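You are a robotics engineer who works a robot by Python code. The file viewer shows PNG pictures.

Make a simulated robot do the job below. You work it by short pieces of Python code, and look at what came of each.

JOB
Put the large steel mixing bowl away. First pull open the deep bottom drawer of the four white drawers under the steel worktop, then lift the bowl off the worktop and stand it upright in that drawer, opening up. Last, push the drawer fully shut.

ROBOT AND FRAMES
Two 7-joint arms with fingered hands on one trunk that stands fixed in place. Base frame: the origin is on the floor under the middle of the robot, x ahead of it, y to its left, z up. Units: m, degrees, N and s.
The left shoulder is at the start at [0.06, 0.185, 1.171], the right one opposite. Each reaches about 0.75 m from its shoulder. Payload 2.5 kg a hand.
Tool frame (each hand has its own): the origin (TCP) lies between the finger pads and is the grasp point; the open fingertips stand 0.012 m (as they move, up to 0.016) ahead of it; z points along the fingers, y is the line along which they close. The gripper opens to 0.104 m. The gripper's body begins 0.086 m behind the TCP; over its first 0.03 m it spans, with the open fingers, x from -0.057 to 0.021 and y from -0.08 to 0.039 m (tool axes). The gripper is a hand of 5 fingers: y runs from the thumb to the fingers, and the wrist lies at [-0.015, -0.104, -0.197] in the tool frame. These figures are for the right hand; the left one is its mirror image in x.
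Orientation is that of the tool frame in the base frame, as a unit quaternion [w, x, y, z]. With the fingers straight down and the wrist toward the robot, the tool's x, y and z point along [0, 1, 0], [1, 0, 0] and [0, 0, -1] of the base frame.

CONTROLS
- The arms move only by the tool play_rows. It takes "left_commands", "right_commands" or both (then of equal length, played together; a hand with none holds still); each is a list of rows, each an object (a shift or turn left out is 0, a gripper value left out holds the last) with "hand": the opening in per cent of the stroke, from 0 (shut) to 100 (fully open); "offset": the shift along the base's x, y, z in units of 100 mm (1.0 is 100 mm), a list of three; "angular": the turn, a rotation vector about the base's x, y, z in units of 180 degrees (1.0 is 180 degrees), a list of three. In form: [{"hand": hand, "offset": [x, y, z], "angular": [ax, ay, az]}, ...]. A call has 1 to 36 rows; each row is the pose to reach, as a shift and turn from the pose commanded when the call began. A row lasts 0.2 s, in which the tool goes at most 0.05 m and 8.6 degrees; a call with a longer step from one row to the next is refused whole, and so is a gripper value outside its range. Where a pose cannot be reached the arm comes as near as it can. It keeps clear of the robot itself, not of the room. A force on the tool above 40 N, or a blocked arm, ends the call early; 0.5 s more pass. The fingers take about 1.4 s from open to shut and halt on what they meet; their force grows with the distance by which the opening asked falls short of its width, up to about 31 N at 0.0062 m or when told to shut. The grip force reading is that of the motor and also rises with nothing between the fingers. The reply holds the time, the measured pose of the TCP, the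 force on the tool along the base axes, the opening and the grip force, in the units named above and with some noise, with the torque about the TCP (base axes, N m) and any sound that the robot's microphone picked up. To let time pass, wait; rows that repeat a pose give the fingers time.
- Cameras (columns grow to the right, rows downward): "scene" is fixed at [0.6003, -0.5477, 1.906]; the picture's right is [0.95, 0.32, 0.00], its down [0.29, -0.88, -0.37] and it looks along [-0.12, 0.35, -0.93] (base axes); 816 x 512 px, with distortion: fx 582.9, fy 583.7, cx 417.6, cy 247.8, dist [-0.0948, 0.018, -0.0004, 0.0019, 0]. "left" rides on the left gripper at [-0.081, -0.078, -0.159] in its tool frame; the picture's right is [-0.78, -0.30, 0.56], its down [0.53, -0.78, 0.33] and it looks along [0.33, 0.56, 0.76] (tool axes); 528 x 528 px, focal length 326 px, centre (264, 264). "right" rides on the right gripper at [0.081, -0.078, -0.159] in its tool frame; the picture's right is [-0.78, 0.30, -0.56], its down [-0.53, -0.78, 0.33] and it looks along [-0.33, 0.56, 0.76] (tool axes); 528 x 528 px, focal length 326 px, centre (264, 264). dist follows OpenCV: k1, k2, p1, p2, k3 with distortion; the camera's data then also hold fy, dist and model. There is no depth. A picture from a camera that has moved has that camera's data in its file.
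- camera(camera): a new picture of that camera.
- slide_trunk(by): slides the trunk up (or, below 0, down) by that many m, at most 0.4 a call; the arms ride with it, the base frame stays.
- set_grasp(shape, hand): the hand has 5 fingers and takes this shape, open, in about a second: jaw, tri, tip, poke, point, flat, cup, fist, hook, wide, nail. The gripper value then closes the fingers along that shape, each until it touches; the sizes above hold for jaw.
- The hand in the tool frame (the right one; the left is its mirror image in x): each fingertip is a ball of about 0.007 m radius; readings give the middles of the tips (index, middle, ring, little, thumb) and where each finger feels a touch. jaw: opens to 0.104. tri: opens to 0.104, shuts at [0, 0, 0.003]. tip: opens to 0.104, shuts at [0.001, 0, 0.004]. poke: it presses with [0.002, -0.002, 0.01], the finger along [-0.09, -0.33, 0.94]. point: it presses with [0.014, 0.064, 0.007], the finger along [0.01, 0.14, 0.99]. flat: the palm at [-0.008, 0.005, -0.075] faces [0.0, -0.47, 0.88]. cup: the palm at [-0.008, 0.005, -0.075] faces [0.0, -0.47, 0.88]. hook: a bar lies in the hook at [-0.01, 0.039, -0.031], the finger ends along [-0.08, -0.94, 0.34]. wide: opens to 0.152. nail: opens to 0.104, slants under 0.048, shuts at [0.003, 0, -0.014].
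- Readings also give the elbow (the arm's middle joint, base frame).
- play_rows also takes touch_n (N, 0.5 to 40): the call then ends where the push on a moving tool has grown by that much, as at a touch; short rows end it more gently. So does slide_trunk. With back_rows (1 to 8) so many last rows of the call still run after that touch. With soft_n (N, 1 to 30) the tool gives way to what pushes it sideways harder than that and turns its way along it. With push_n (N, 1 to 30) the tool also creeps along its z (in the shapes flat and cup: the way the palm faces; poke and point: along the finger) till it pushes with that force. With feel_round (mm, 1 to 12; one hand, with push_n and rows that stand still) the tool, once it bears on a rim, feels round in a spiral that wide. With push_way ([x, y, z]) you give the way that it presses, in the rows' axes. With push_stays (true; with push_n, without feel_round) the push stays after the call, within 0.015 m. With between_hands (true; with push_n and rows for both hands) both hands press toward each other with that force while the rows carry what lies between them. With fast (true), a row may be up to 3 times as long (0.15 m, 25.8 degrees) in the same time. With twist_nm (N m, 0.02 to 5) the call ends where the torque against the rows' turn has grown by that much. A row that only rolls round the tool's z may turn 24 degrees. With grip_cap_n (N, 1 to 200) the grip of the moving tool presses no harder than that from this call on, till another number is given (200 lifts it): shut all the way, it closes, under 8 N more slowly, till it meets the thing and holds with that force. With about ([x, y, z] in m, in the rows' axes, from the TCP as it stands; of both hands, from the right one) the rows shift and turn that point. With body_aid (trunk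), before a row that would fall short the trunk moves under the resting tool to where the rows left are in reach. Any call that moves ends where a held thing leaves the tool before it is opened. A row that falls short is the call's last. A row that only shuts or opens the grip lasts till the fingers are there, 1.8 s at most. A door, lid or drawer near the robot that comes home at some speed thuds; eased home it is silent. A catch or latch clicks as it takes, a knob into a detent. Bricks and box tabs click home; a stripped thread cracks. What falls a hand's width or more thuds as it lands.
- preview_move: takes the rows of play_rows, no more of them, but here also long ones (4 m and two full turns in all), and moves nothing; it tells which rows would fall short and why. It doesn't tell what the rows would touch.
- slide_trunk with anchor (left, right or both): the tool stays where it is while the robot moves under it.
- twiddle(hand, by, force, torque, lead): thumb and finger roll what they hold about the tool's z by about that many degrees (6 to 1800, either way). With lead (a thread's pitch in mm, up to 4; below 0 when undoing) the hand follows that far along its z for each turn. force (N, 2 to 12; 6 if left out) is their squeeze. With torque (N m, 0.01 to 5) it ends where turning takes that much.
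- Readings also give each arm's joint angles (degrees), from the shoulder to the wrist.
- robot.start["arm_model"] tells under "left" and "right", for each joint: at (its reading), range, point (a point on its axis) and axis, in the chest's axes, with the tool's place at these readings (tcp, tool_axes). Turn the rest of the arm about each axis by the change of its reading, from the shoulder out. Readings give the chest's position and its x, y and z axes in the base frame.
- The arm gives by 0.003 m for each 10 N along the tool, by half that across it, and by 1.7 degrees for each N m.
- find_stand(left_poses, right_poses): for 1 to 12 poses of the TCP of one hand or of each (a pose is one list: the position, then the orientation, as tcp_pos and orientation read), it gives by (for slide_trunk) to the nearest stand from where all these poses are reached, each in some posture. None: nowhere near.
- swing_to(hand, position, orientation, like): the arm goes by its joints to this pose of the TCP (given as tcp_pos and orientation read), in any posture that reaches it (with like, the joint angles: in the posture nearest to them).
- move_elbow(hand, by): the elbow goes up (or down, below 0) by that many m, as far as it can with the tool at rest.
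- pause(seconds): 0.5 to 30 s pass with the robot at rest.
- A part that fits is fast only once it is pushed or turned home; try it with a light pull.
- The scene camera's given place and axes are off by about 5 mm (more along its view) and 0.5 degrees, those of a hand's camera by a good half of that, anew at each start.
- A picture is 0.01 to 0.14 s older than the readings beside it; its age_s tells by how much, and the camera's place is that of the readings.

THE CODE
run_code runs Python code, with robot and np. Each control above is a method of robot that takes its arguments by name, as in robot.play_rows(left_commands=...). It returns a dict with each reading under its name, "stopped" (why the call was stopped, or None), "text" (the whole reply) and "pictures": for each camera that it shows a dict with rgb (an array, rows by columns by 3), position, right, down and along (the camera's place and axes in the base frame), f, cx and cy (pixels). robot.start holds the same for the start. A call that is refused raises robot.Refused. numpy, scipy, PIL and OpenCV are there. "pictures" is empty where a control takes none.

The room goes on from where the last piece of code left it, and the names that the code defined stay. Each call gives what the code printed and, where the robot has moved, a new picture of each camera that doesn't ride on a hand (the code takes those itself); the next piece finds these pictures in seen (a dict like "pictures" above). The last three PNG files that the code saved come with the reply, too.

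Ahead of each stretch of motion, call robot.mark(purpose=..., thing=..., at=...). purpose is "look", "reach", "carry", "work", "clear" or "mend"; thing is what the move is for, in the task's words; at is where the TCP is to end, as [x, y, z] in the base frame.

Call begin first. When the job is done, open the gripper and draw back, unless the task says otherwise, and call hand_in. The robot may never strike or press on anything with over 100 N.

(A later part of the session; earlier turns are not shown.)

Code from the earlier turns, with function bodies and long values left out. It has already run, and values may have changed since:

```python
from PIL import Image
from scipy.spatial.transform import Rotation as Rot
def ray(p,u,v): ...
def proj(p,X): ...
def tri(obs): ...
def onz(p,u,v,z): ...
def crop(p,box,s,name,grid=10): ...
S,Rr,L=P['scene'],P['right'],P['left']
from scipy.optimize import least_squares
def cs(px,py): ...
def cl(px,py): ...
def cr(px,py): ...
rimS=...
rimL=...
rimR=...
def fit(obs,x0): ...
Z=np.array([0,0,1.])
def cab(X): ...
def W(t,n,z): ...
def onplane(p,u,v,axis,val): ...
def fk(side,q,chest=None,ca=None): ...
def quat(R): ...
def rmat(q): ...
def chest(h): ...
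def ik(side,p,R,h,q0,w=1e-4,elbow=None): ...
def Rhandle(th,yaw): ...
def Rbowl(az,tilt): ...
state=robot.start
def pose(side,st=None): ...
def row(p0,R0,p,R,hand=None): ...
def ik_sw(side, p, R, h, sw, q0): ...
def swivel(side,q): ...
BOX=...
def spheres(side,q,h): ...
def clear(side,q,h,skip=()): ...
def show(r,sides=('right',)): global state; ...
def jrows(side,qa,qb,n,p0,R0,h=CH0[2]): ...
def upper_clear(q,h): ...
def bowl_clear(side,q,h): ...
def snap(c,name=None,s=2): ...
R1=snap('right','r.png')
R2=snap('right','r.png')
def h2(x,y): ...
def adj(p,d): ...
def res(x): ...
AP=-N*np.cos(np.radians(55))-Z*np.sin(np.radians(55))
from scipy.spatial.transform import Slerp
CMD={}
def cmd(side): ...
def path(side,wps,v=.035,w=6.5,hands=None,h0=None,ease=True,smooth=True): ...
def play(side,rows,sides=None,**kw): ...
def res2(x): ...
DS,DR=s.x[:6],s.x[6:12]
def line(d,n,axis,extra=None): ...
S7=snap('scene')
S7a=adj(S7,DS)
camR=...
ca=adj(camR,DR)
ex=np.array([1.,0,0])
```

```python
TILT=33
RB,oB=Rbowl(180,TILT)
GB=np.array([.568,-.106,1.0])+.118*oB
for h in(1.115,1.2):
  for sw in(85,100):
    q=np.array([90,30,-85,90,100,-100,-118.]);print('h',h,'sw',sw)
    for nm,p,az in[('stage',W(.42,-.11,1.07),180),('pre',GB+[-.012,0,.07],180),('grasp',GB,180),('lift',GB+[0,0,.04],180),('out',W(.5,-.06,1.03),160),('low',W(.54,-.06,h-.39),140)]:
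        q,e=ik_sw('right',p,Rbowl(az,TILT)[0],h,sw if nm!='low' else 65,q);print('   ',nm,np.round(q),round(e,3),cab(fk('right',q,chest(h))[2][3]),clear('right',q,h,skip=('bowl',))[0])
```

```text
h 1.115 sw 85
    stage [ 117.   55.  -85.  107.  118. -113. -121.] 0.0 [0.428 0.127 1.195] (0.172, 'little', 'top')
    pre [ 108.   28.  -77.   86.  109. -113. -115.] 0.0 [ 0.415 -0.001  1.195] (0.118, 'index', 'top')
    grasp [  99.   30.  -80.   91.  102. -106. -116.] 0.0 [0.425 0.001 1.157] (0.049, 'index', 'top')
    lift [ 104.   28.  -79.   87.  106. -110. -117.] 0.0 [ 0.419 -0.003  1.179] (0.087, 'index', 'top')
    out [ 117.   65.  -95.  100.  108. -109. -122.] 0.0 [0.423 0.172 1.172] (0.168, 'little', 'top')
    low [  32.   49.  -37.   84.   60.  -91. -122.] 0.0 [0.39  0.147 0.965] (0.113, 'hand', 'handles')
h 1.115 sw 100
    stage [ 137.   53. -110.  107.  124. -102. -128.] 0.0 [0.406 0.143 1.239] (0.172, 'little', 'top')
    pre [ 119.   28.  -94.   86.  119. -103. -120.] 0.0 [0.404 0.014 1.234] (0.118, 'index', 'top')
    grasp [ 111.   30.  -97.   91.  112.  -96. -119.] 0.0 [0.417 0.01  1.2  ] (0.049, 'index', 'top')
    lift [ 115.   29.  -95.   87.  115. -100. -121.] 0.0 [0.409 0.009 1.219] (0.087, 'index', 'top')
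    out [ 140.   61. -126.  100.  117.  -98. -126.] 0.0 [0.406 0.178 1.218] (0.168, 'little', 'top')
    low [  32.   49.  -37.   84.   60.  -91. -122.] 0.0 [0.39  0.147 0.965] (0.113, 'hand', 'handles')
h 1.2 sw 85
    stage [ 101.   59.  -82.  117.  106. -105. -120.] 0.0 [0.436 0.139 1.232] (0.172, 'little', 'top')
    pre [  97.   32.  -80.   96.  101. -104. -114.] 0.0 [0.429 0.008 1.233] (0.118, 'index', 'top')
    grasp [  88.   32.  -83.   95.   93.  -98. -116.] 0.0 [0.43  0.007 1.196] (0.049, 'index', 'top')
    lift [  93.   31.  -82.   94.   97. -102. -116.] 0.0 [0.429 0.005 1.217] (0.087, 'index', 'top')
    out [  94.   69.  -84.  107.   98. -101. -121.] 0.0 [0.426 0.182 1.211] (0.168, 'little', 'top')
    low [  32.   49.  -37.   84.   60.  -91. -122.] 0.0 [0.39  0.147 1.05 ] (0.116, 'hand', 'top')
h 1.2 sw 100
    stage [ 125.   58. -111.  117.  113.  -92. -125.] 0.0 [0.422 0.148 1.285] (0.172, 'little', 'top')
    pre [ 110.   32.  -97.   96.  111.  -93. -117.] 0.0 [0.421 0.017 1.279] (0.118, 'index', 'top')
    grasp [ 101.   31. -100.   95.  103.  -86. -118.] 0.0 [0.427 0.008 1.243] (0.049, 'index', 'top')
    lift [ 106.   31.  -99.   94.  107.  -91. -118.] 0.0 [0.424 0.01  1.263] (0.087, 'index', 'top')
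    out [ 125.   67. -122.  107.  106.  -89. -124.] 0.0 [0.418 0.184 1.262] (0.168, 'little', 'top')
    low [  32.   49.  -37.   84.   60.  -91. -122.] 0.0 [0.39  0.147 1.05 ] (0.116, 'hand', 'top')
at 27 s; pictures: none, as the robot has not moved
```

```python
p0,R0=cmd('right')
pUp=W(.595,.165,.50)
rows=[{'hand':27}]+path('right',[(p0-AP*.04,R0),(pUp,R0)],v=.022,hands=[27,30,58])
print(robot.preview_move(right_commands=rows)['text'].split('\n')[0])
h=state['chest position'][2]
qa,e,_=ik('right',pUp,R0,h,state['right_joint angles'])
stage=W(.43,-.10,.575)
qS,e2=ik_sw('right',stage,Rbowl(175,TILT)[0],h,86,[101,59,-82,117,106,-105,-120]);print(np.round(qa),e,np.round(qS),e2)
mm=[]
for f in np.linspace(0,1,11):
    q=qa+(qS-qa)*f;c=clear('right',q,h)[0];mm.append(c[0]);print(round(f,1),cab(fk('right',q,chest(h))[0]),c)
print([ (clear('right',qS,hh,skip=('bowl',))[0],bowl_clear('right',qS,hh)) for hh in(.8,.9,1.,1.1,1.2)])
```

```text
every row is in reach
[-16.  51.  64.  60. 111. -94. -97.] 3.0858237453984856e-06 [ 101.   62.  -85.  117.  105. -103. -118.] 1.787946449276578e-15
0.0 [0.595 0.165 0.5  ] (0.079, 'index', 'dr_front')
0.1 [0.594 0.082 0.511] (0.027, 'thumb', 'dr_front')
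0.2 [0.582 0.008 0.529] (0.069, 'thumb', 'dr_front')
0.3 [ 0.56  -0.053  0.549] (0.104, 'little', 'handles')
0.4 [ 0.532 -0.099  0.568] (0.072, 'little', 'handles')
0.5 [ 0.502 -0.13   0.581] (0.085, 'little', 'cab')
0.6 [ 0.476 -0.147  0.588] (0.072, 'thumb', 'handles')
0.7 [ 0.454 -0.151  0.59 ] (0.063, 'thumb', 'handles')
0.8 [ 0.44  -0.143  0.587] (0.07, 'thumb', 'handles')
0.9 [ 0.432 -0.126  0.581] (0.086, 'thumb', 'handles')
1.0 [ 0.43  -0.1    0.575] (0.103, 'fore', 'top')
[((0.086, 'fore', 'top'), (0.067, 'fore')), ((0.093, 'hand', 'top'), (0.064, 'fore')), ((0.088, 'thumb', 'top'), (0.057, 'thumb')), ((0.116, 'thumb', 'top'), (0.055, 'thumb')), ((0.168, 'little', 'top'), (0.075, 'thumb'))]
at 27 s; pictures: scene
```

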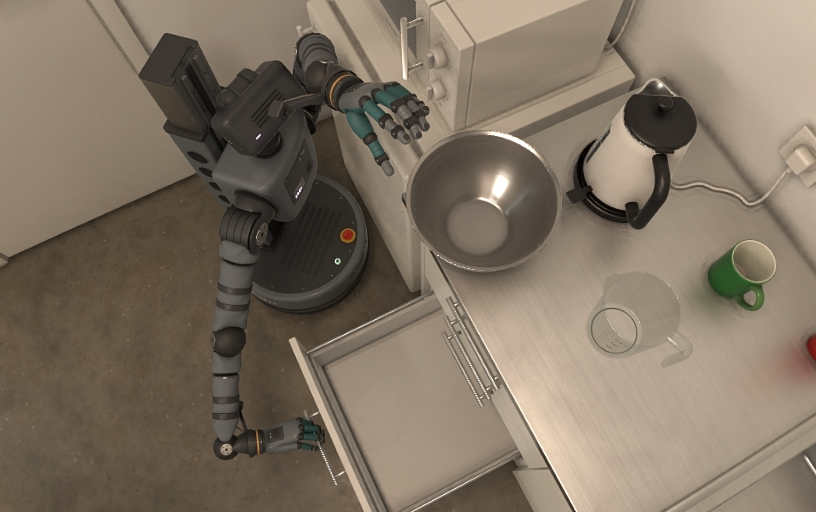

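```python
pUp=W(.59,.15,.535)
rows=[{'hand':27}]+path('right',[(p0-AP*.04,R0),(W(.602,.178,.47),R0),(pUp,R0)],v=.025,hands=[27,30,42,58])
robot.mark(purpose='clear',thing='handle of the bottom drawer',at=[float(x) for x in pUp])
r=play('right',rows)
qa=np.array(r['right_joint angles']);h=r['chest position'][2]
stage=W(.43,-.09,.575);RS=Rbowl(175,TILT)[0]
qS,e2=ik_sw('right',stage,RS,h,86,qS)
m=min(clear('right',qa+(qS-qa)*f,h)[0] for f in np.linspace(0,1,21));print(m,np.round(qS))
if r['stopped'] is None and m[0]>.035:
    robot.mark(purpose='reach',thing='large steel mixing bowl',at=[float(x) for x in stage])
    r=robot.swing_to(hand='right',position=[float(x) for x in stage],orientation=[float(x) for x in quat(RS)],like=[float(x) for x in qS])
    CMD.pop('right',None);show(r,('left','right'))
R8=snap('right','r.png')
```

```text
stopped: None clock 30.9 chest [0.0014, -0.0024, 0.7163]
right tcp [0.3105, -0.5222, 0.5351] cab [0.589 0.15  0.535] F [-0.2, -0.5, -0.4] Fcab [ 0.212  0.495 -0.4  ] M [-0.01, 0.0, 0.0] w 0.0587 gf 0.0 q [-23.3, 51.1, 66.9, 72.0, 115.6, -89.2, -88.8]
track err [-0.0006  0.0011  0.0001]
(0.054, 'thumb', 'dr_front') [ 102.   64.  -86.  118.  105. -103. -119.]
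stopped: None clock 35.9 chest [0.0024, -0.0018, 0.7138]
left tcp [0.4364, -0.1563, 1.1869] cab [ 0.419 -0.198  1.187] F [-0.9, -0.3, -0.1] Fcab [-0.424  0.849 -0.1  ] M [0.01, 0.05, 0.0] w 0.1036 gf 0.0 q [162.3, -7.2, -112.0, 38.9, 95.3, -26.5, 64.6]
right tcp [0.3669, -0.2415, 0.577] cab [ 0.43  -0.089  0.577] F [-0.7, 0.4, -0.4] Fcab [-0.778  0.212 -0.4  ] M [0.03, 0.01, 0.01] w 0.0597 gf 0.0 q [105.3, 64.0, -88.4, 118.7, 106.8, -102.1, -118.4]
at 36 s; pictures: scene, r.png
```

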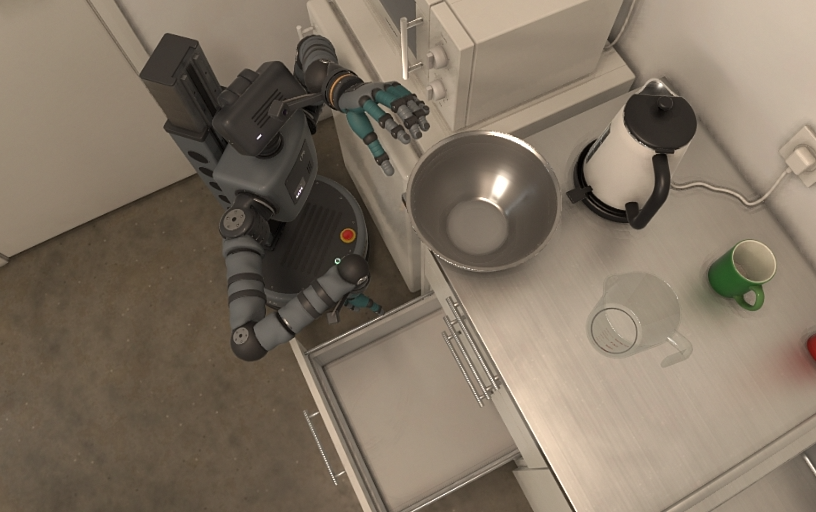

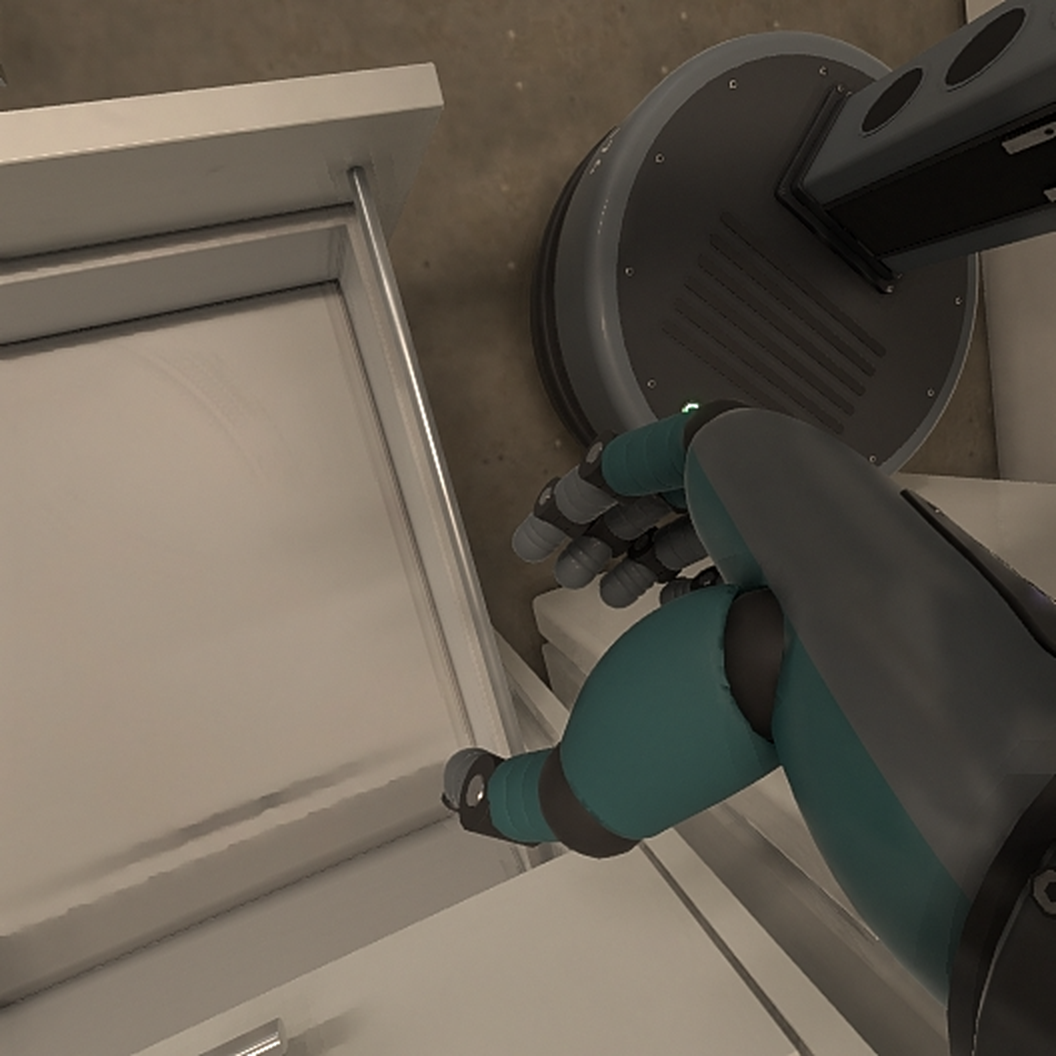

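```python
R8a=adj(R8,DR)
for nm,a,b in[('floor corner',(323,366),(336,282)),('rail end',(305,353),(355,172)),('wall top',(313,357),(345,223)),('front top inner',(294,336),(442,105)),('front top outer',(288.5,339.5),(433,63))]:
    X=tri([(S7a,*a),(R8a,*h2(*b))]);print(nm,cab(X[0]),X[1])
print('back',[cab(onz(R8a,*h2(*q),.18)) for q in[(5,1003),(445,822)]])
robot.mark(purpose='reach',thing='large steel mixing bowl',at=[float(x) for x in stage+Z*.51])
r=robot.slide_trunk(by=.4);show(r)
if r['stopped'] is None:
    r=robot.slide_trunk(by=.11);show(r,('left','right'))
R9=snap('right','r.png')
```

```text
floor corner [0.416 0.091 0.173] [0.003, 0.003]
rail end [0.409 0.105 0.372] [0.0023, 0.0023]
wall top [0.415 0.094 0.32 ] [0.0028, 0.0028]
front top inner [0.372 0.107 0.434] [0.0015, 0.0015]
front top outer [0.374 0.123 0.436] [0.0029, 0.0029]
back [array([ 0.829, -0.39 ,  0.18 ]), array([ 0.462, -0.398,  0.18 ])]
stopped: None clock 41.2 chest [0.0026, -0.0014, 1.1148]
right tcp [0.3678, -0.241, 0.9754] cab [ 0.43  -0.09   0.975] F [-0.7, 0.0, -0.2] Fcab [-0.495  0.495 -0.2  ] M [-0.05, 0.02, 0.01] w 0.0597 gf 0.0 q [104.4, 64.3, -87.9, 119.2, 106.4, -101.9, -118.1]
stopped: None clock 43.1 chest [0.0043, -0.0022, 1.2249]
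left tcp [0.4381, -0.1574, 1.6966] cab [ 0.421 -0.198  1.697] F [-0.6, -0.5, -0.8] Fcab [-0.071  0.778 -0.8  ] M [0.02, 0.0, 0.01] w 0.1036 gf 0.1 q [162.7, -6.8, -112.6, 40.2, 94.4, -26.2, 66.3]
right tcp [0.3697, -0.2414, 1.0844] cab [ 0.432 -0.091  1.084] F [-0.3, -0.9, 0.0] Fcab [0.424 0.849 0.   ] M [0.01, 0.02, -0.01] w 0.0597 gf 0.0 q [104.7, 64.1, -88.2, 119.0, 106.5, -101.8, -118.1]
at 43 s; pictures: scene, r.png
```

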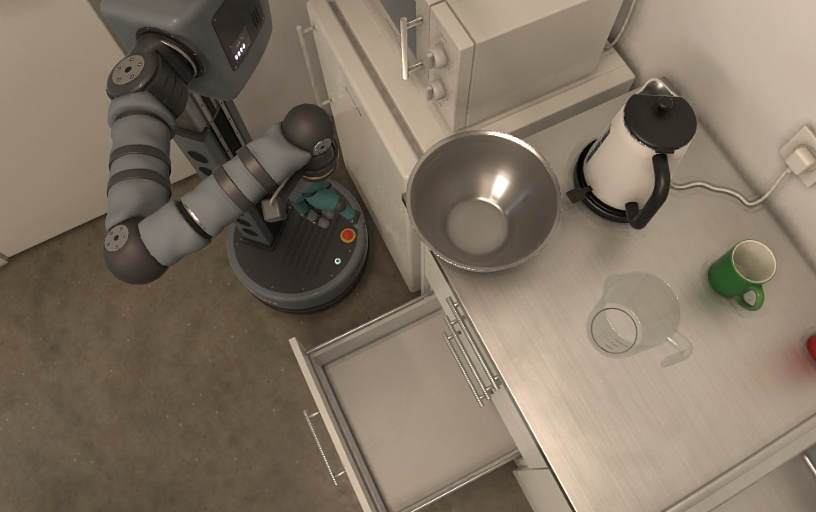

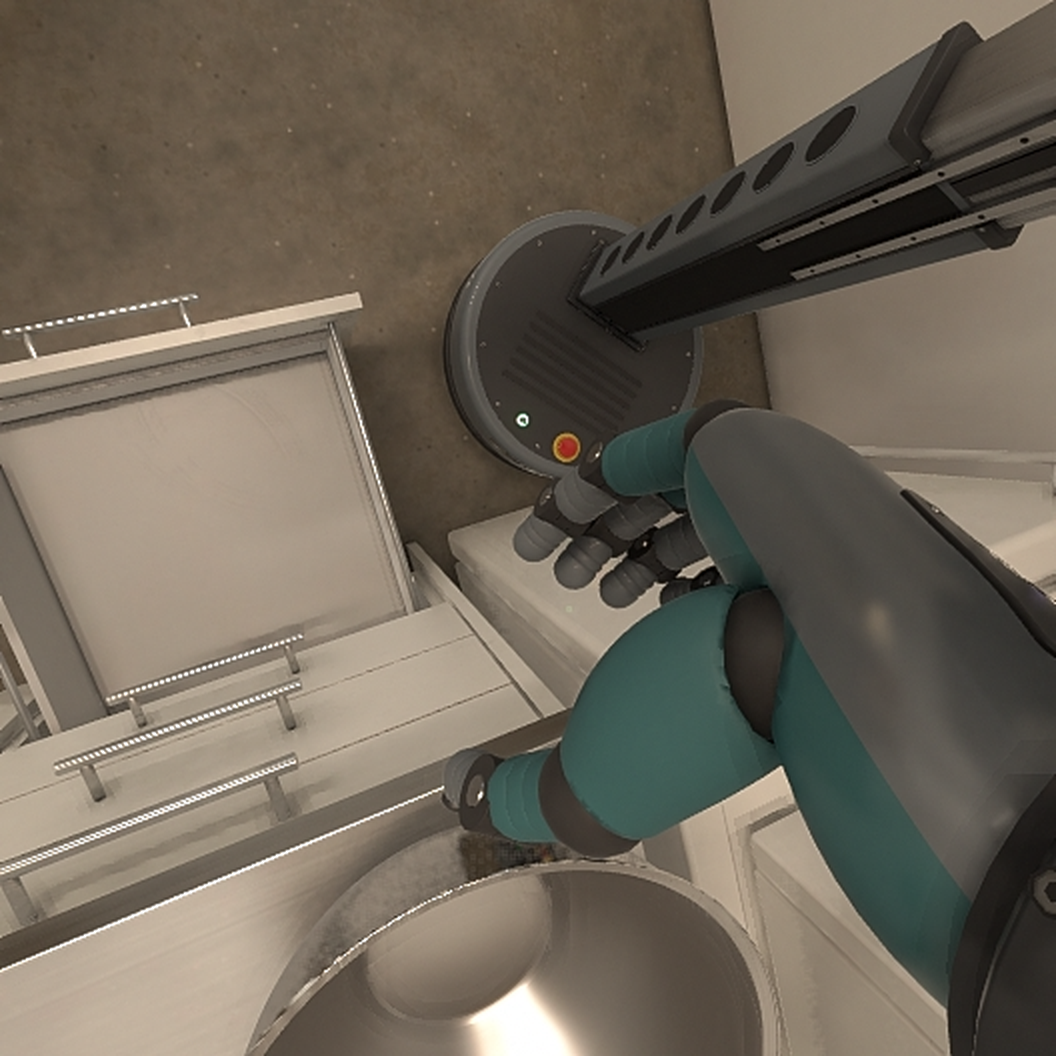

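```python
rim9=[h2(*q) for q in[(570,862),(640,869),(700,891),(750,935),(778,1000),(500,873),(420,906),(340,958),(275,1024)]]
x,f=fit([(adj(S,DS),rimS),(adj(Rr,DR),rimR),(adj(R9,DR),rim9)],[.568,-.106,1.035,.13]);print(x,f)
x2,f=fit([(adj(S,DS),rimS),(adj(Rr,DR),rimR),(adj(R9,DR),rim9),(L,rimL)],[.568,-.106,1.035,.13]);print(x2,f)
X=tri([(adj(R9,DR),*h2(297,762)),(adj(R2,DR),*h2(717,86))]);print(cab(X[0]),X[1])
th=np.radians(np.arange(0,360,3));
for nm,pp in(('R1',R1),):
    im=Image.fromarray(pp['rgb']).resize((1056,1056));from PIL import ImageDraw;d=ImageDraw.Draw(im)
    for u,v in proj(adj(pp,DR),np.stack([x[0]+x[3]*np.cos(th),x[1]+x[3]*np.sin(th),x[2]+0*th],1))*2+.5: d.ellipse([u-1,v-1,u+1,v+1],fill='red')
    im.crop((400,0,800,300)).resize((1200,900)).save('a.png')
```

```text
[ 0.56503006 -0.1082903   1.03401083  0.13045084] [ 0.0001  0.0009  0.0003 -0.0018 -0.0014  0.0011  0.0011  0.0002  0.0014  0.0008 -0.0003 -0.0001 -0.0007 -0.0006 -0.      0.0008 -0.0015  0.0003 -0.0001
 -0.0002  0.0007  0.0007  0.0007  0.0009  0.0007  0.0002  0.0009 -0.0006 -0.0014 -0.0005  0.0007  0.0013 -0.0003 -0.0009 -0.0011 -0.0022]
[ 0.5660174  -0.1089076   1.03481433  0.1304696 ] [ 0.0005  0.0015  0.0011 -0.001  -0.0007  0.0015  0.0012 -0.0001  0.0007 -0.0001 -0.0013 -0.0012 -0.0017 -0.0014 -0.0005  0.0008 -0.0036 -0.0017 -0.0017
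 -0.0014 -0.0001  0.0004  0.0009  0.0014  0.0015  0.0012  0.002   0.0006 -0.0001  0.0007  0.0017  0.0019  0.0008 -0.0001 -0.0006 -0.0021  0.0013  0.0025
  0.0028  0.0018  0.0038  0.0018 -0.0015 -0.0013 -0.002  -0.0026 -0.0034 -0.0038 -0.0007]
[ 0.546 -0.23   0.804] [0.0011, 0.0011]
at 43 s; pictures: a.png
```

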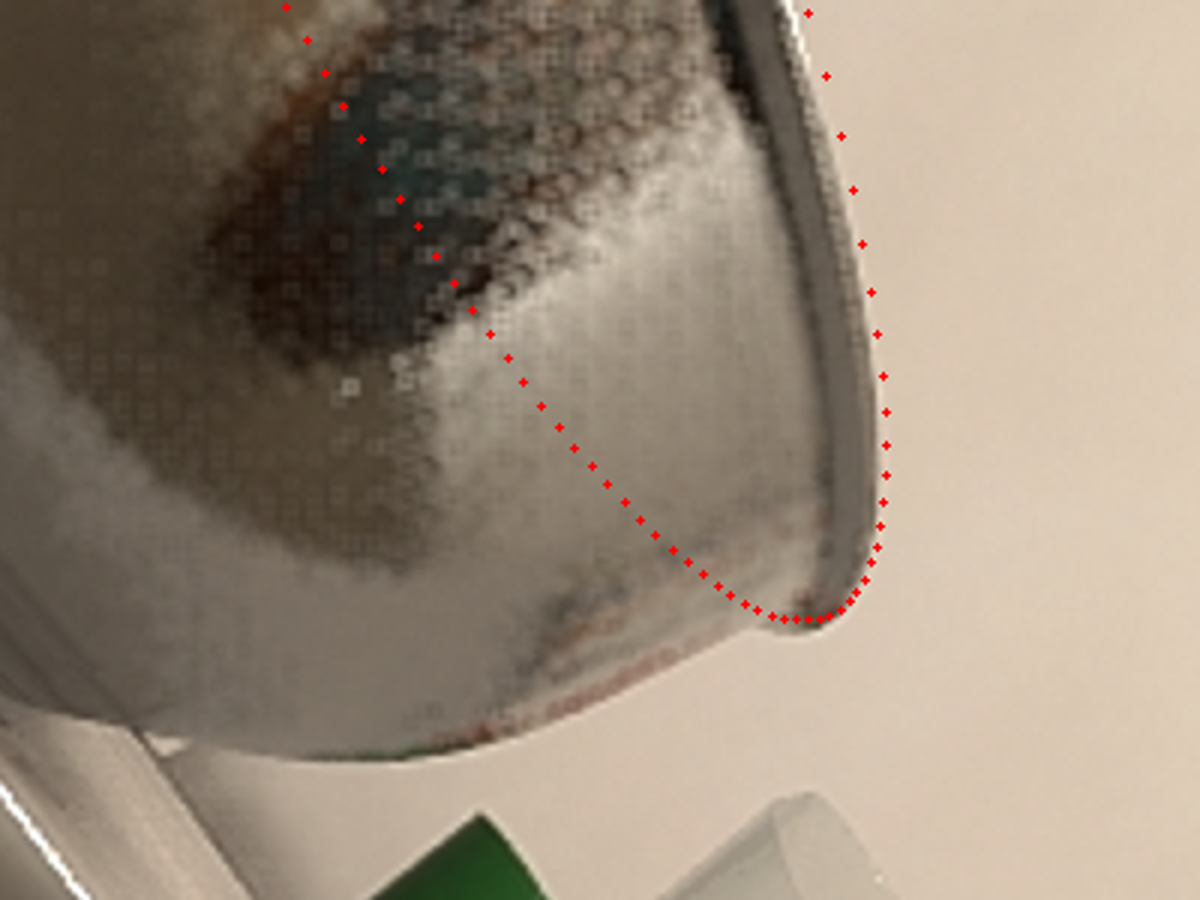

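```python
BC=np.array([.565,-.1085,0])
RB,oB=Rbowl(180,TILT)
GB=BC+Z*.998+.118*oB+RB[:,0]*.003
rows=path('right',[(GB+[-.016,-.02,.078],RB),(GB+[-.007,0,.04],RB),(GB,RB)],v=.02,hands=[58,58,54,45])
print(len(rows),robot.preview_move(right_commands=rows)['text'])
robot.mark(purpose='reach',thing='large steel mixing bowl',at=[float(x) for x in GB])
r=play('right',rows)
print(r['right_fingertips'],r.get('right_touch'))
R10=snap('right','r.png');S10=snap('scene');crop(S10,(330,80,580,290),4,'a.png')
```

```text
13 every row is in reach
right fingertips at the last pose, as now bent (base frame): [[0.416, -0.117, 0.975], [0.416, -0.1, 0.975], [0.413, -0.083, 0.978], [0.406, -0.068, 0.987], [0.478, -0.11, 1.017]]
stopped: None clock 46.8 chest [0.0053, -0.0013, 1.2274]
right tcp [0.4451, -0.1108, 0.9974] cab [ 0.393 -0.236  0.997] F [0.2, 0.5, -0.3] Fcab [-0.212 -0.495 -0.3  ] M [0.01, -0.04, -0.03] w 0.0471 gf 0.1 q [91.7, 33.6, -93.3, 99.1, 94.2, -89.1, -114.9]
track err [-0.0019  0.0007 -0.0006]
[[0.0055, 0.0295, 0.0041], [-0.0111, 0.031, 0.0037], [-0.0277, 0.0303, -0.0002], [-0.0425, 0.0326, -0.012], [0.0003, -0.0306, 0.003]] None
at 47 s; pictures: scene, r.png, a.png
```

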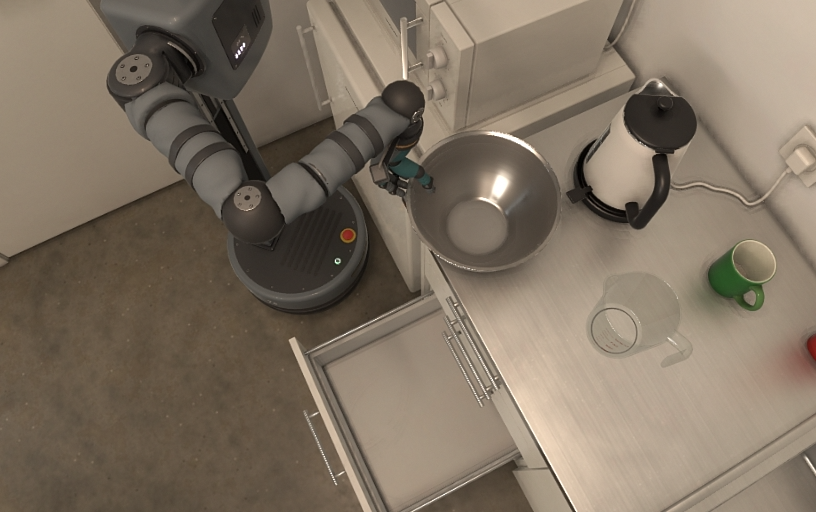

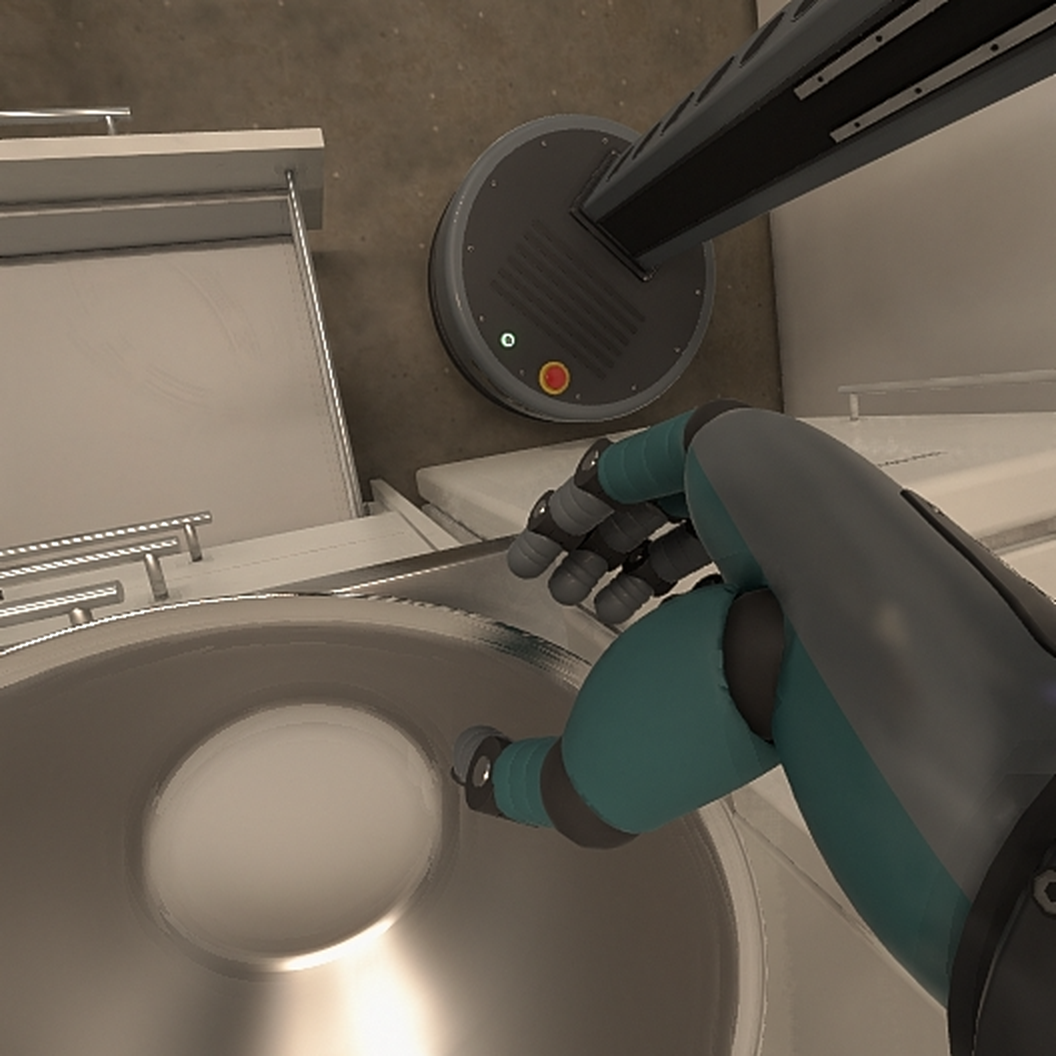

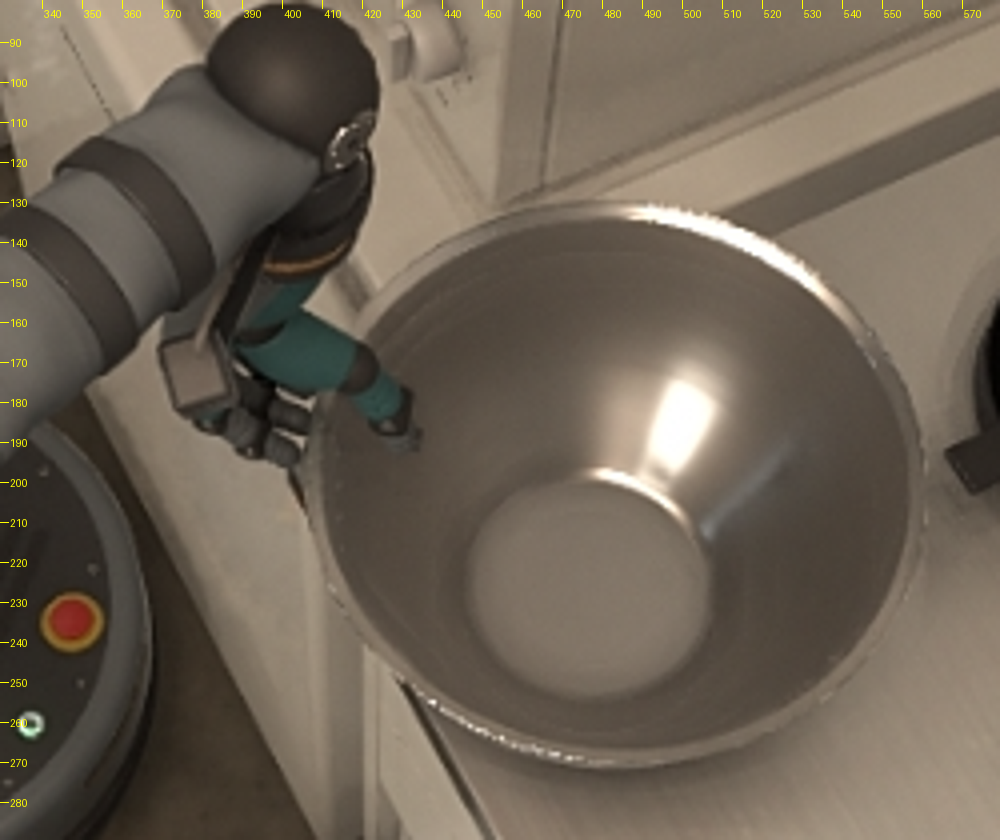

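```python
robot.mark(purpose='reach',thing='large steel mixing bowl',at=[float(x) for x in GB])
r=play('right',[{'hand':0}])
print(r['right_fingertips'],r.get('right_touch'),r.get('right_mean force'))
R11=snap('right','r.png');S11=snap('scene');crop(S11,(330,80,580,290),4,'a.png')
```

```text
stopped: None clock 49.3 chest [0.0057, -0.0014, 1.2274]
right tcp [0.4448, -0.1104, 0.997] cab [ 0.393 -0.236  0.997] F [-0.3, 0.1, 0.5] Fcab [-0.283  0.141  0.5  ] M [-0.06, 0.21, -0.06] w 0.0037 gf 31.2 q [91.7, 33.3, -93.3, 98.7, 94.6, -89.4, -115.1]
right_touch [[0.0068, 0.0049, -0.001], [-0.0113, 0.0027, 0.0076], [-0.0286, 0.003, -0.0071], None, [0.0, -0.0038, -0.0013]]
track err [-0.0022  0.0011 -0.001 ]
[[0.007, 0.0056, 0.0028], [-0.0129, 0.0061, 0.0027], [-0.0285, 0.0015, -0.0001], [-0.0431, 0.0038, -0.0117], [-0.0005, -0.0079, 0.0002]] [[0.0068, 0.0049, -0.001], [-0.0113, 0.0027, 0.0076], [-0.0286, 0.003, -0.0071], None, [0.0, -0.0038, -0.0013]] [0.29, 0.1, 0.06]
at 49 s; pictures: scene, r.png, a.png
```

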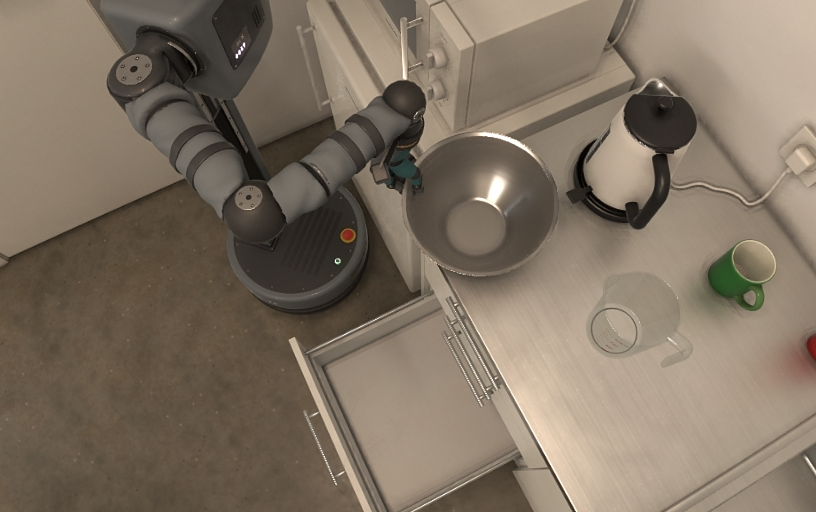

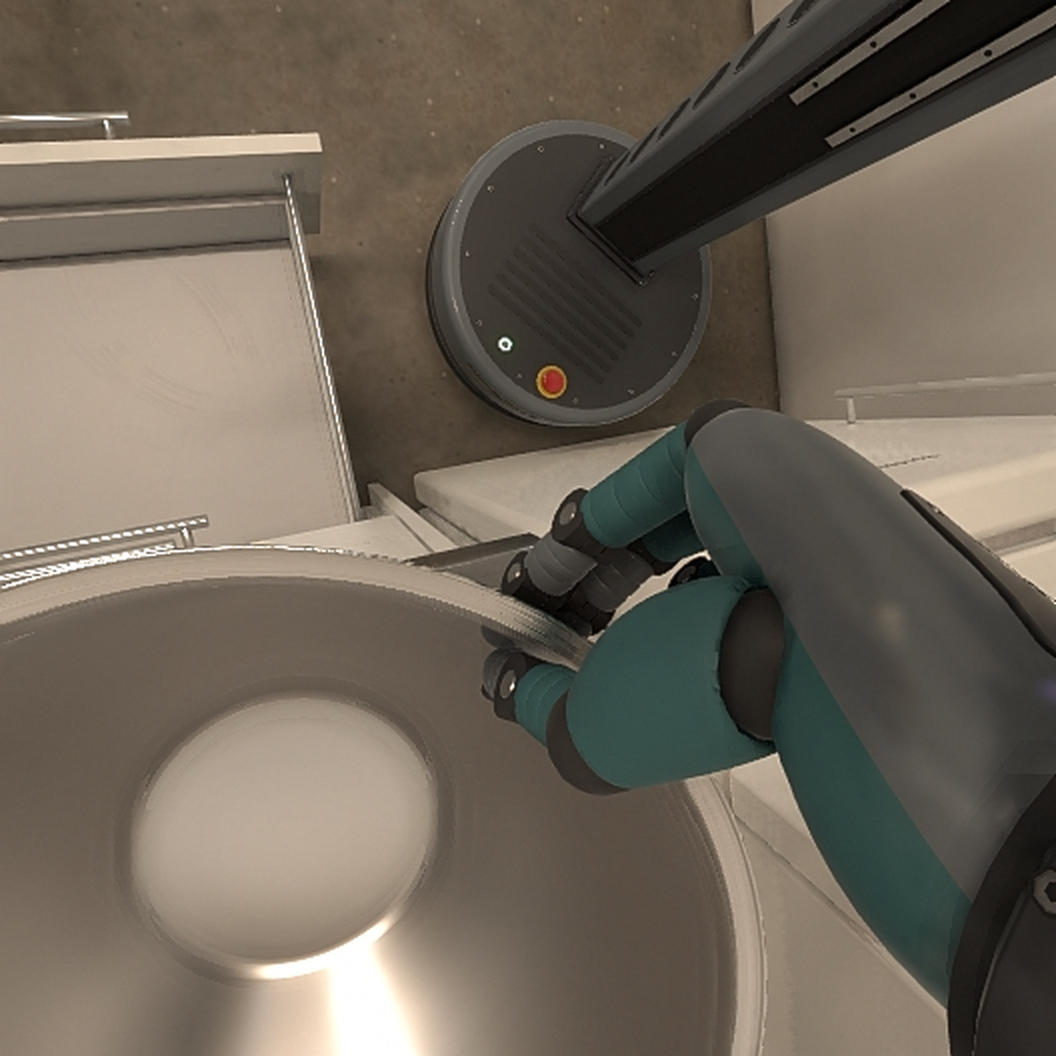

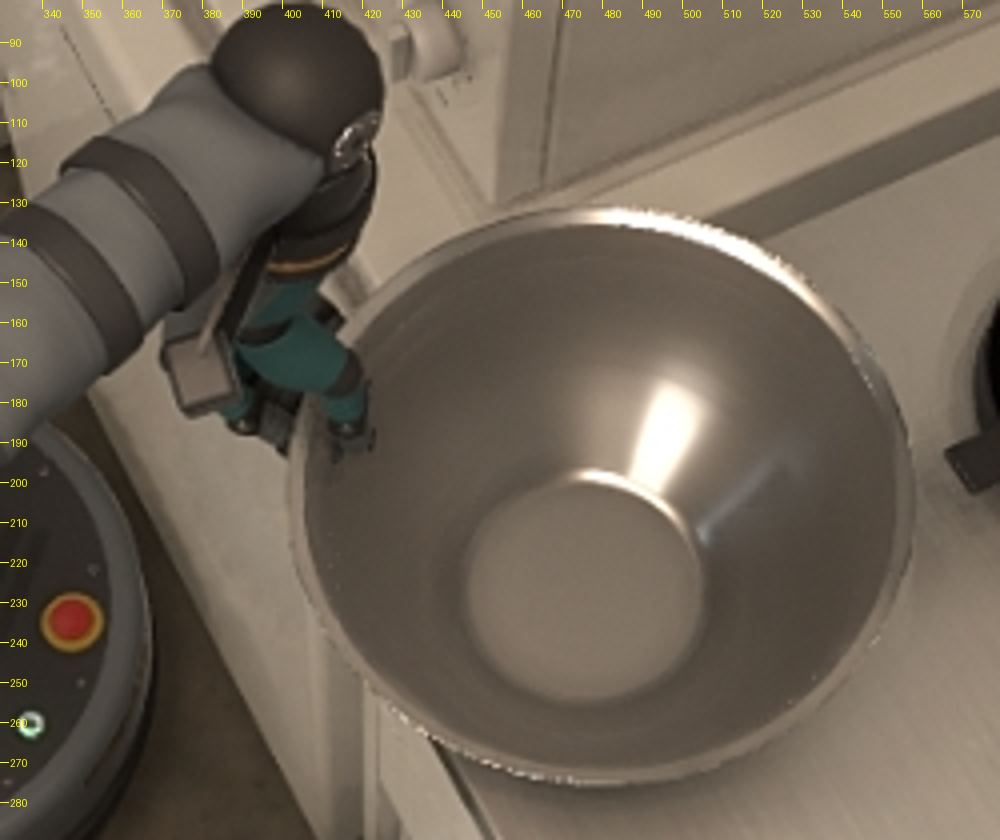

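```python
p0,R0=cmd('right')
robot.mark(purpose='carry',thing='large steel mixing bowl',at=[float(x) for x in p0+Z*.04])
r=play('right',line(.04,6,Z))
print(r['right_fingertips'],r.get('right_touch'),r.get('right_mean force'))
R12=snap('right','r.png');S12=snap('scene');crop(S12,(330,80,580,290),4,'a.png')
```

```text
stopped: None clock 50.9 chest [0.0052, -0.0007, 1.2274]
right tcp [0.4448, -0.1119, 1.0397] cab [ 0.394 -0.235  1.04 ] F [0.2, 0.6, -2.6] Fcab [-0.283 -0.566 -2.6  ] M [0.05, 0.37, -0.01] w 0.003 gf 30.5 q [97.0, 33.3, -91.4, 98.3, 99.6, -93.4, -115.3]
right_touch [[0.0056, 0.0037, 0.0004], [-0.012, 0.0031, 0.0092], [-0.0266, 0.0028, -0.0077], None, [0.0002, -0.0039, -0.0011]]
track err [-0.0022 -0.0004  0.0017]
[[0.005, 0.0049, 0.0028], [-0.0143, 0.0066, 0.0025], [-0.0271, 0.0002, -0.0003], [-0.0431, 0.0038, -0.0117], [-0.0005, -0.0079, 0.0002]] [[0.0056, 0.0037, 0.0004], [-0.012, 0.0031, 0.0092], [-0.0266, 0.0028, -0.0077], None, [0.0002, -0.0039, -0.0011]] None
at 51 s; pictures: scene, r.png, a.png
```

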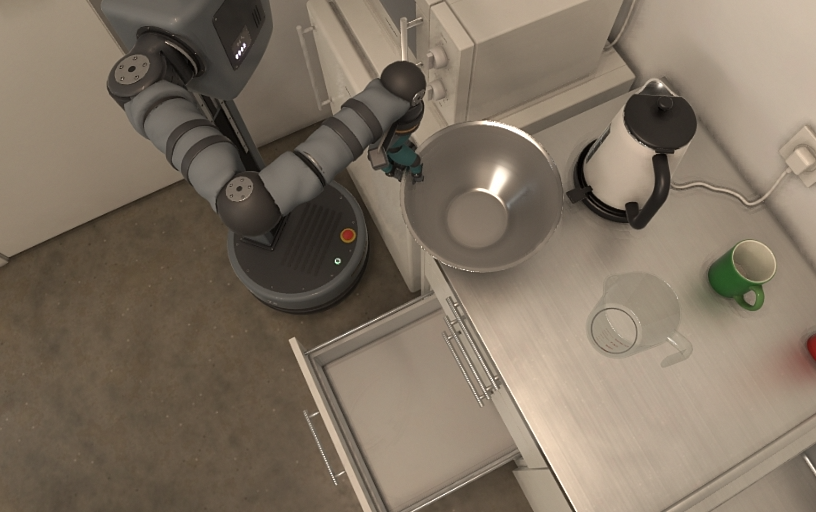

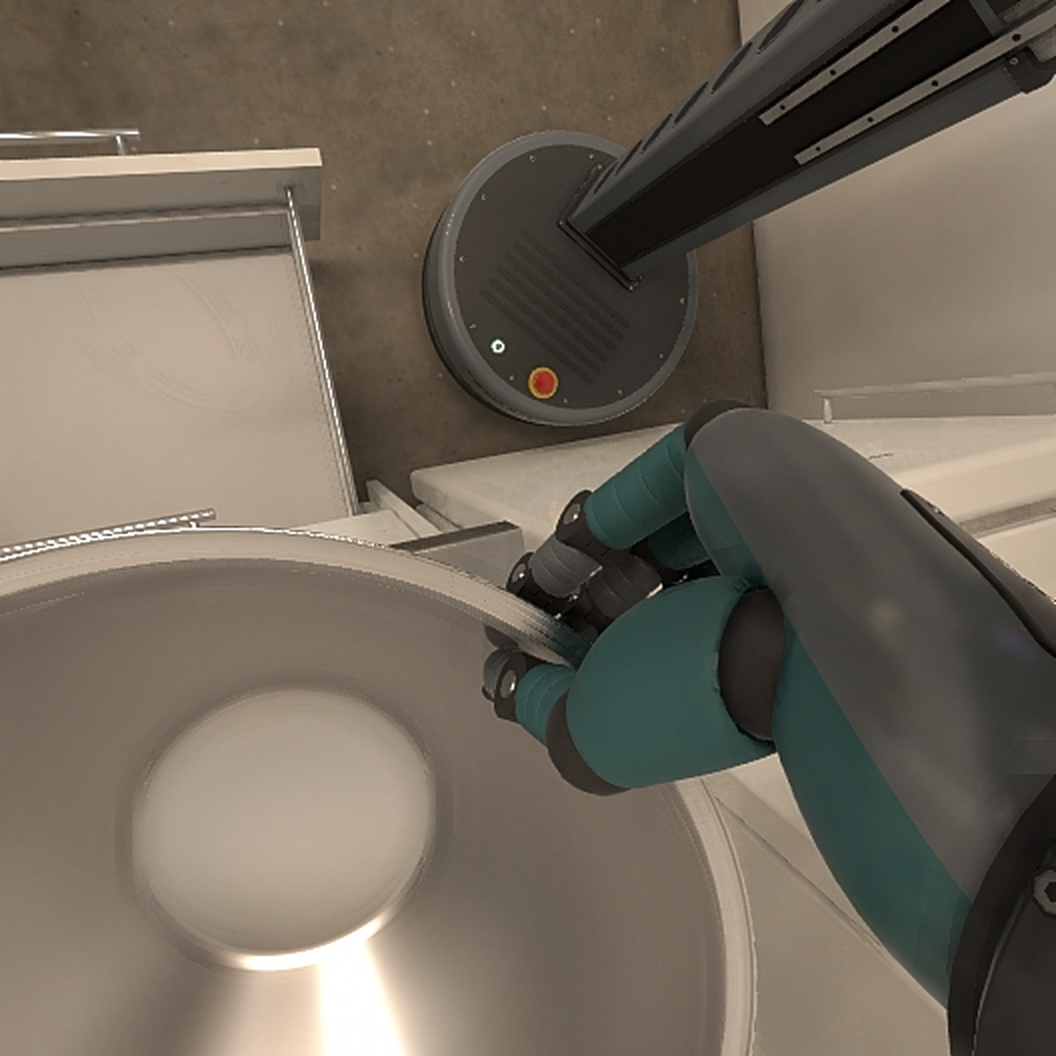

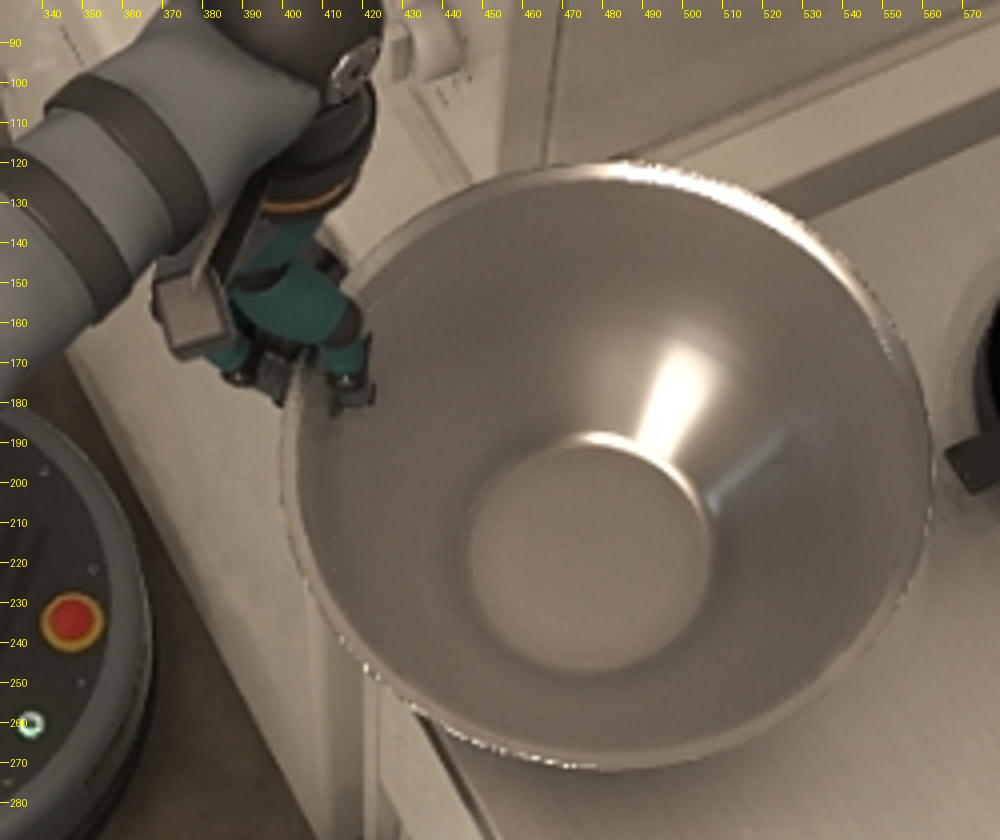

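```python
def c4(px,py,x0=330,y0=80): return (x0+px/4-.5,y0+py/4-.5)
def fit3(obs,c0,n0=(0,0),Rr_=.130):
    def res(x):
        n=np.array([x[3],x[4],1.]);n/=np.linalg.norm(n);r=[]
        for p,pts in obs:
            for u,v in pts:
                X=onplane(p,u,v,n,n@x[:3]);r.append(np.linalg.norm(X-x[:3])-Rr_)
        return r
    s_=least_squares(res,np.r_[c0,n0]);n=np.array([s_.x[3],s_.x[4],1.])
    return s_.x[:3],n/np.linalg.norm(n),np.round(s_.fun,4)
rs=[c4(*q) for q in[(600,161),(480,182),(390,240),(281,440),(295,560),(360,668),(470,742),(600,771),(740,742),(860,655),(915,560),(936,460),(900,330),(800,215),(700,172)]]
rr=[h2(*q) for q in[(230,526),(100,537),(5,558),(350,537),(450,565),(520,600),(712,790),(745,880),(757,970),(755,1050)]]
c,n,f=fit3([(adj(S12,DS),rs),(adj(R12,DR),rr)],[.565,-.11,1.075]);print(c,n,np.degrees(np.arccos(n[2])),f)
pm,Rm=pose('right');cT=Rm.T@(c-pm);nT=Rm.T@n;print(cT,nT)
```

```text
[ 0.56048959 -0.12226087  1.07227297] [-0.03655381 -0.12557635  0.99141031] 7.515152209027975 [-0.0016 -0.0003 -0.0018  0.0002  0.0009  0.0012  0.0002  0.0003 -0.0008 -0.001  -0.0011  0.0007 -0.0004  0.0006 -0.0008 -0.0007 -0.0006 -0.0002 -0.0007
 -0.0007 -0.0011  0.0009  0.0011  0.0008  0.0009]
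[ 0.0113781  -0.11470532  0.03557607] [ 0.12901938 -0.50744858 -0.85196827]
at 51 s; pictures: none, as the robot has not moved
```

```python
def level(Rh,nT):
    n=Rh@nT;ax=np.cross(n,Z);s_=np.linalg.norm(ax)
    return Rot.from_rotvec(ax/s_*np.arcsin(s_)).as_matrix()@Rh
p0,R0=cmd('right')
# offset between measured and commanded pose (arm give) is kept
Rlev=level(Rm,nT)@Rm.T@R0
def hand_for(cen,daz,f=1.):
    Rl_=Slerp([0,1],Rot.from_matrix([R0,Rlev]))(f).as_matrix()
    R=Rot.from_rotvec(Z*np.radians(daz)).as_matrix()@Rl_
    return cen-R@(R0.T@Rm)@cT,R
print('jug',cab(onz(S,614,331,.91)),cab(onz(S,608,277,1.07)),'bowl now',cab(c))
wps=[hand_for(W(.53,-.17,1.08),-10,.6),hand_for(W(.635,-.06,1.06),-25),hand_for(W(.66,-.05,.965),-30)]
rows=path('right',wps,v=.022,w=4)
extra=[row(p0,R0,*hand_for(W(.66,n_,z),-30)) for n_,z in((-.07,.87),(-.085,.765))]
print(len(rows),robot.preview_move(right_commands=rows+extra)['text'])
for sw in(60,80):
    pp,RR=hand_for(W(.66,-.085,.297),-30)
    q,e=ik_sw('right',pp,RR,.757,sw,[30,45,-45,70,56,-72,-125]);print(cab(pp),np.round(q),e,clear('right',q,.757))
```

```text
jug [ 0.757 -0.45   0.91 ] [ 0.691 -0.422  1.07 ] bowl now [ 0.483 -0.31   1.072]
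19 every row is in reach
right fingertips at the last pose, as now bent (base frame): [[0.422, -0.345, 0.732], [0.43, -0.328, 0.73], [0.44, -0.318, 0.733], [0.44, -0.299, 0.739], [0.433, -0.345, 0.739]]
[ 0.545 -0.061  0.268] [  34.   34.  -42.   57.   47.  -83. -140.] 7.174801894316227e-15 [(0.037, 'hand', 'dr_left'), (0.044, 'little', 'dr_left'), (0.064, 'index', 'dr_left')]
[ 0.545 -0.061  0.268] [  43.   39.  -65.   57.   63.  -75. -134.] 1.0704086850923842e-10 [(0.037, 'hand', 'dr_left'), (0.044, 'little', 'dr_left'), (0.064, 'index', 'dr_left')]
at 51 s; pictures: scene
```

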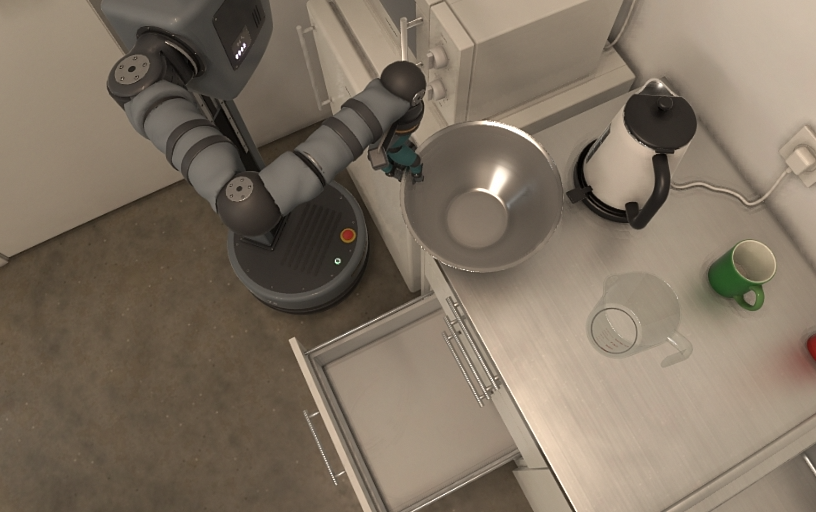

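```python
robot.mark(purpose='carry',thing='large steel mixing bowl',at=[float(x) for x in wps[-1][0]])
r=play('right',rows,('left','right'))
print(r.get('right_touch'))
R13=snap('right','r.png');S13=snap('scene')
pm2,Rm2=pose('right');c2=pm2+Rm2@cT;n2=Rm2@nT;print(cab(c2),n2)
def circ(c,n,R_=.13):
    a=np.cross(n,[1,0,0]);a/=np.linalg.norm(a);b=np.cross(n,a);th=np.radians(np.arange(0,360,6))
    return c+R_*(np.outer(np.cos(th),a)+np.outer(np.sin(th),b))
def overlay(p,d,pts,box,s,name):
    im=Image.fromarray(p['rgb']).crop(box);im=im.resize((im.width*s,im.height*s),Image.BICUBIC);dr=ImageDraw.Draw(im)
    for u,v in (proj(adj(p,d),pts)+.5-box[:2])*s: dr.ellipse([u-1.5,v-1.5,u+1.5,v+1.5],fill='red')
    im.save(name)
overlay(S13,DS,circ(c2,n2),(270,230,560,490),4,'a.png')
```

```text
stopped: None clock 55.2 chest [0.0046, -0.0022, 1.2268]
left tcp [0.438, -0.1577, 1.6969] cab [ 0.421 -0.198  1.697] F [0.5, -0.3, 0.8] Fcab [ 0.566 -0.141  0.8  ] M [-0.01, 0.0, -0.01] w 0.1036 gf 0.0 q [163.3, -6.1, -113.5, 42.1, 93.3, -25.7, 68.5]
right tcp [0.4021, -0.3664, 0.9364] cab [ 0.543 -0.025  0.936] F [0.9, 0.0, -3.9] Fcab [ 0.636 -0.636 -3.9  ] M [0.23, 0.33, -0.04] w 0.0032 gf 31.0 q [86.1, 66.9, -99.7, 96.2, 88.4, -86.3, -120.3]
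right_touch [[0.0059, 0.0042, -0.0009], [-0.0121, 0.0041, 0.0089], [-0.0267, 0.0012, -0.0052], None, [-0.0015, -0.0038, -0.0011]]
track err [-0.002   0.0009  0.0008]
[[0.0059, 0.0042, -0.0009], [-0.0121, 0.0041, 0.0089], [-0.0267, 0.0012, -0.0052], None, [-0.0015, -0.0038, -0.0011]]
[ 0.658 -0.048  0.966] [-0.00260928 -0.00023574  0.99999657]
at 55 s; pictures: scene, r.png, a.png
```

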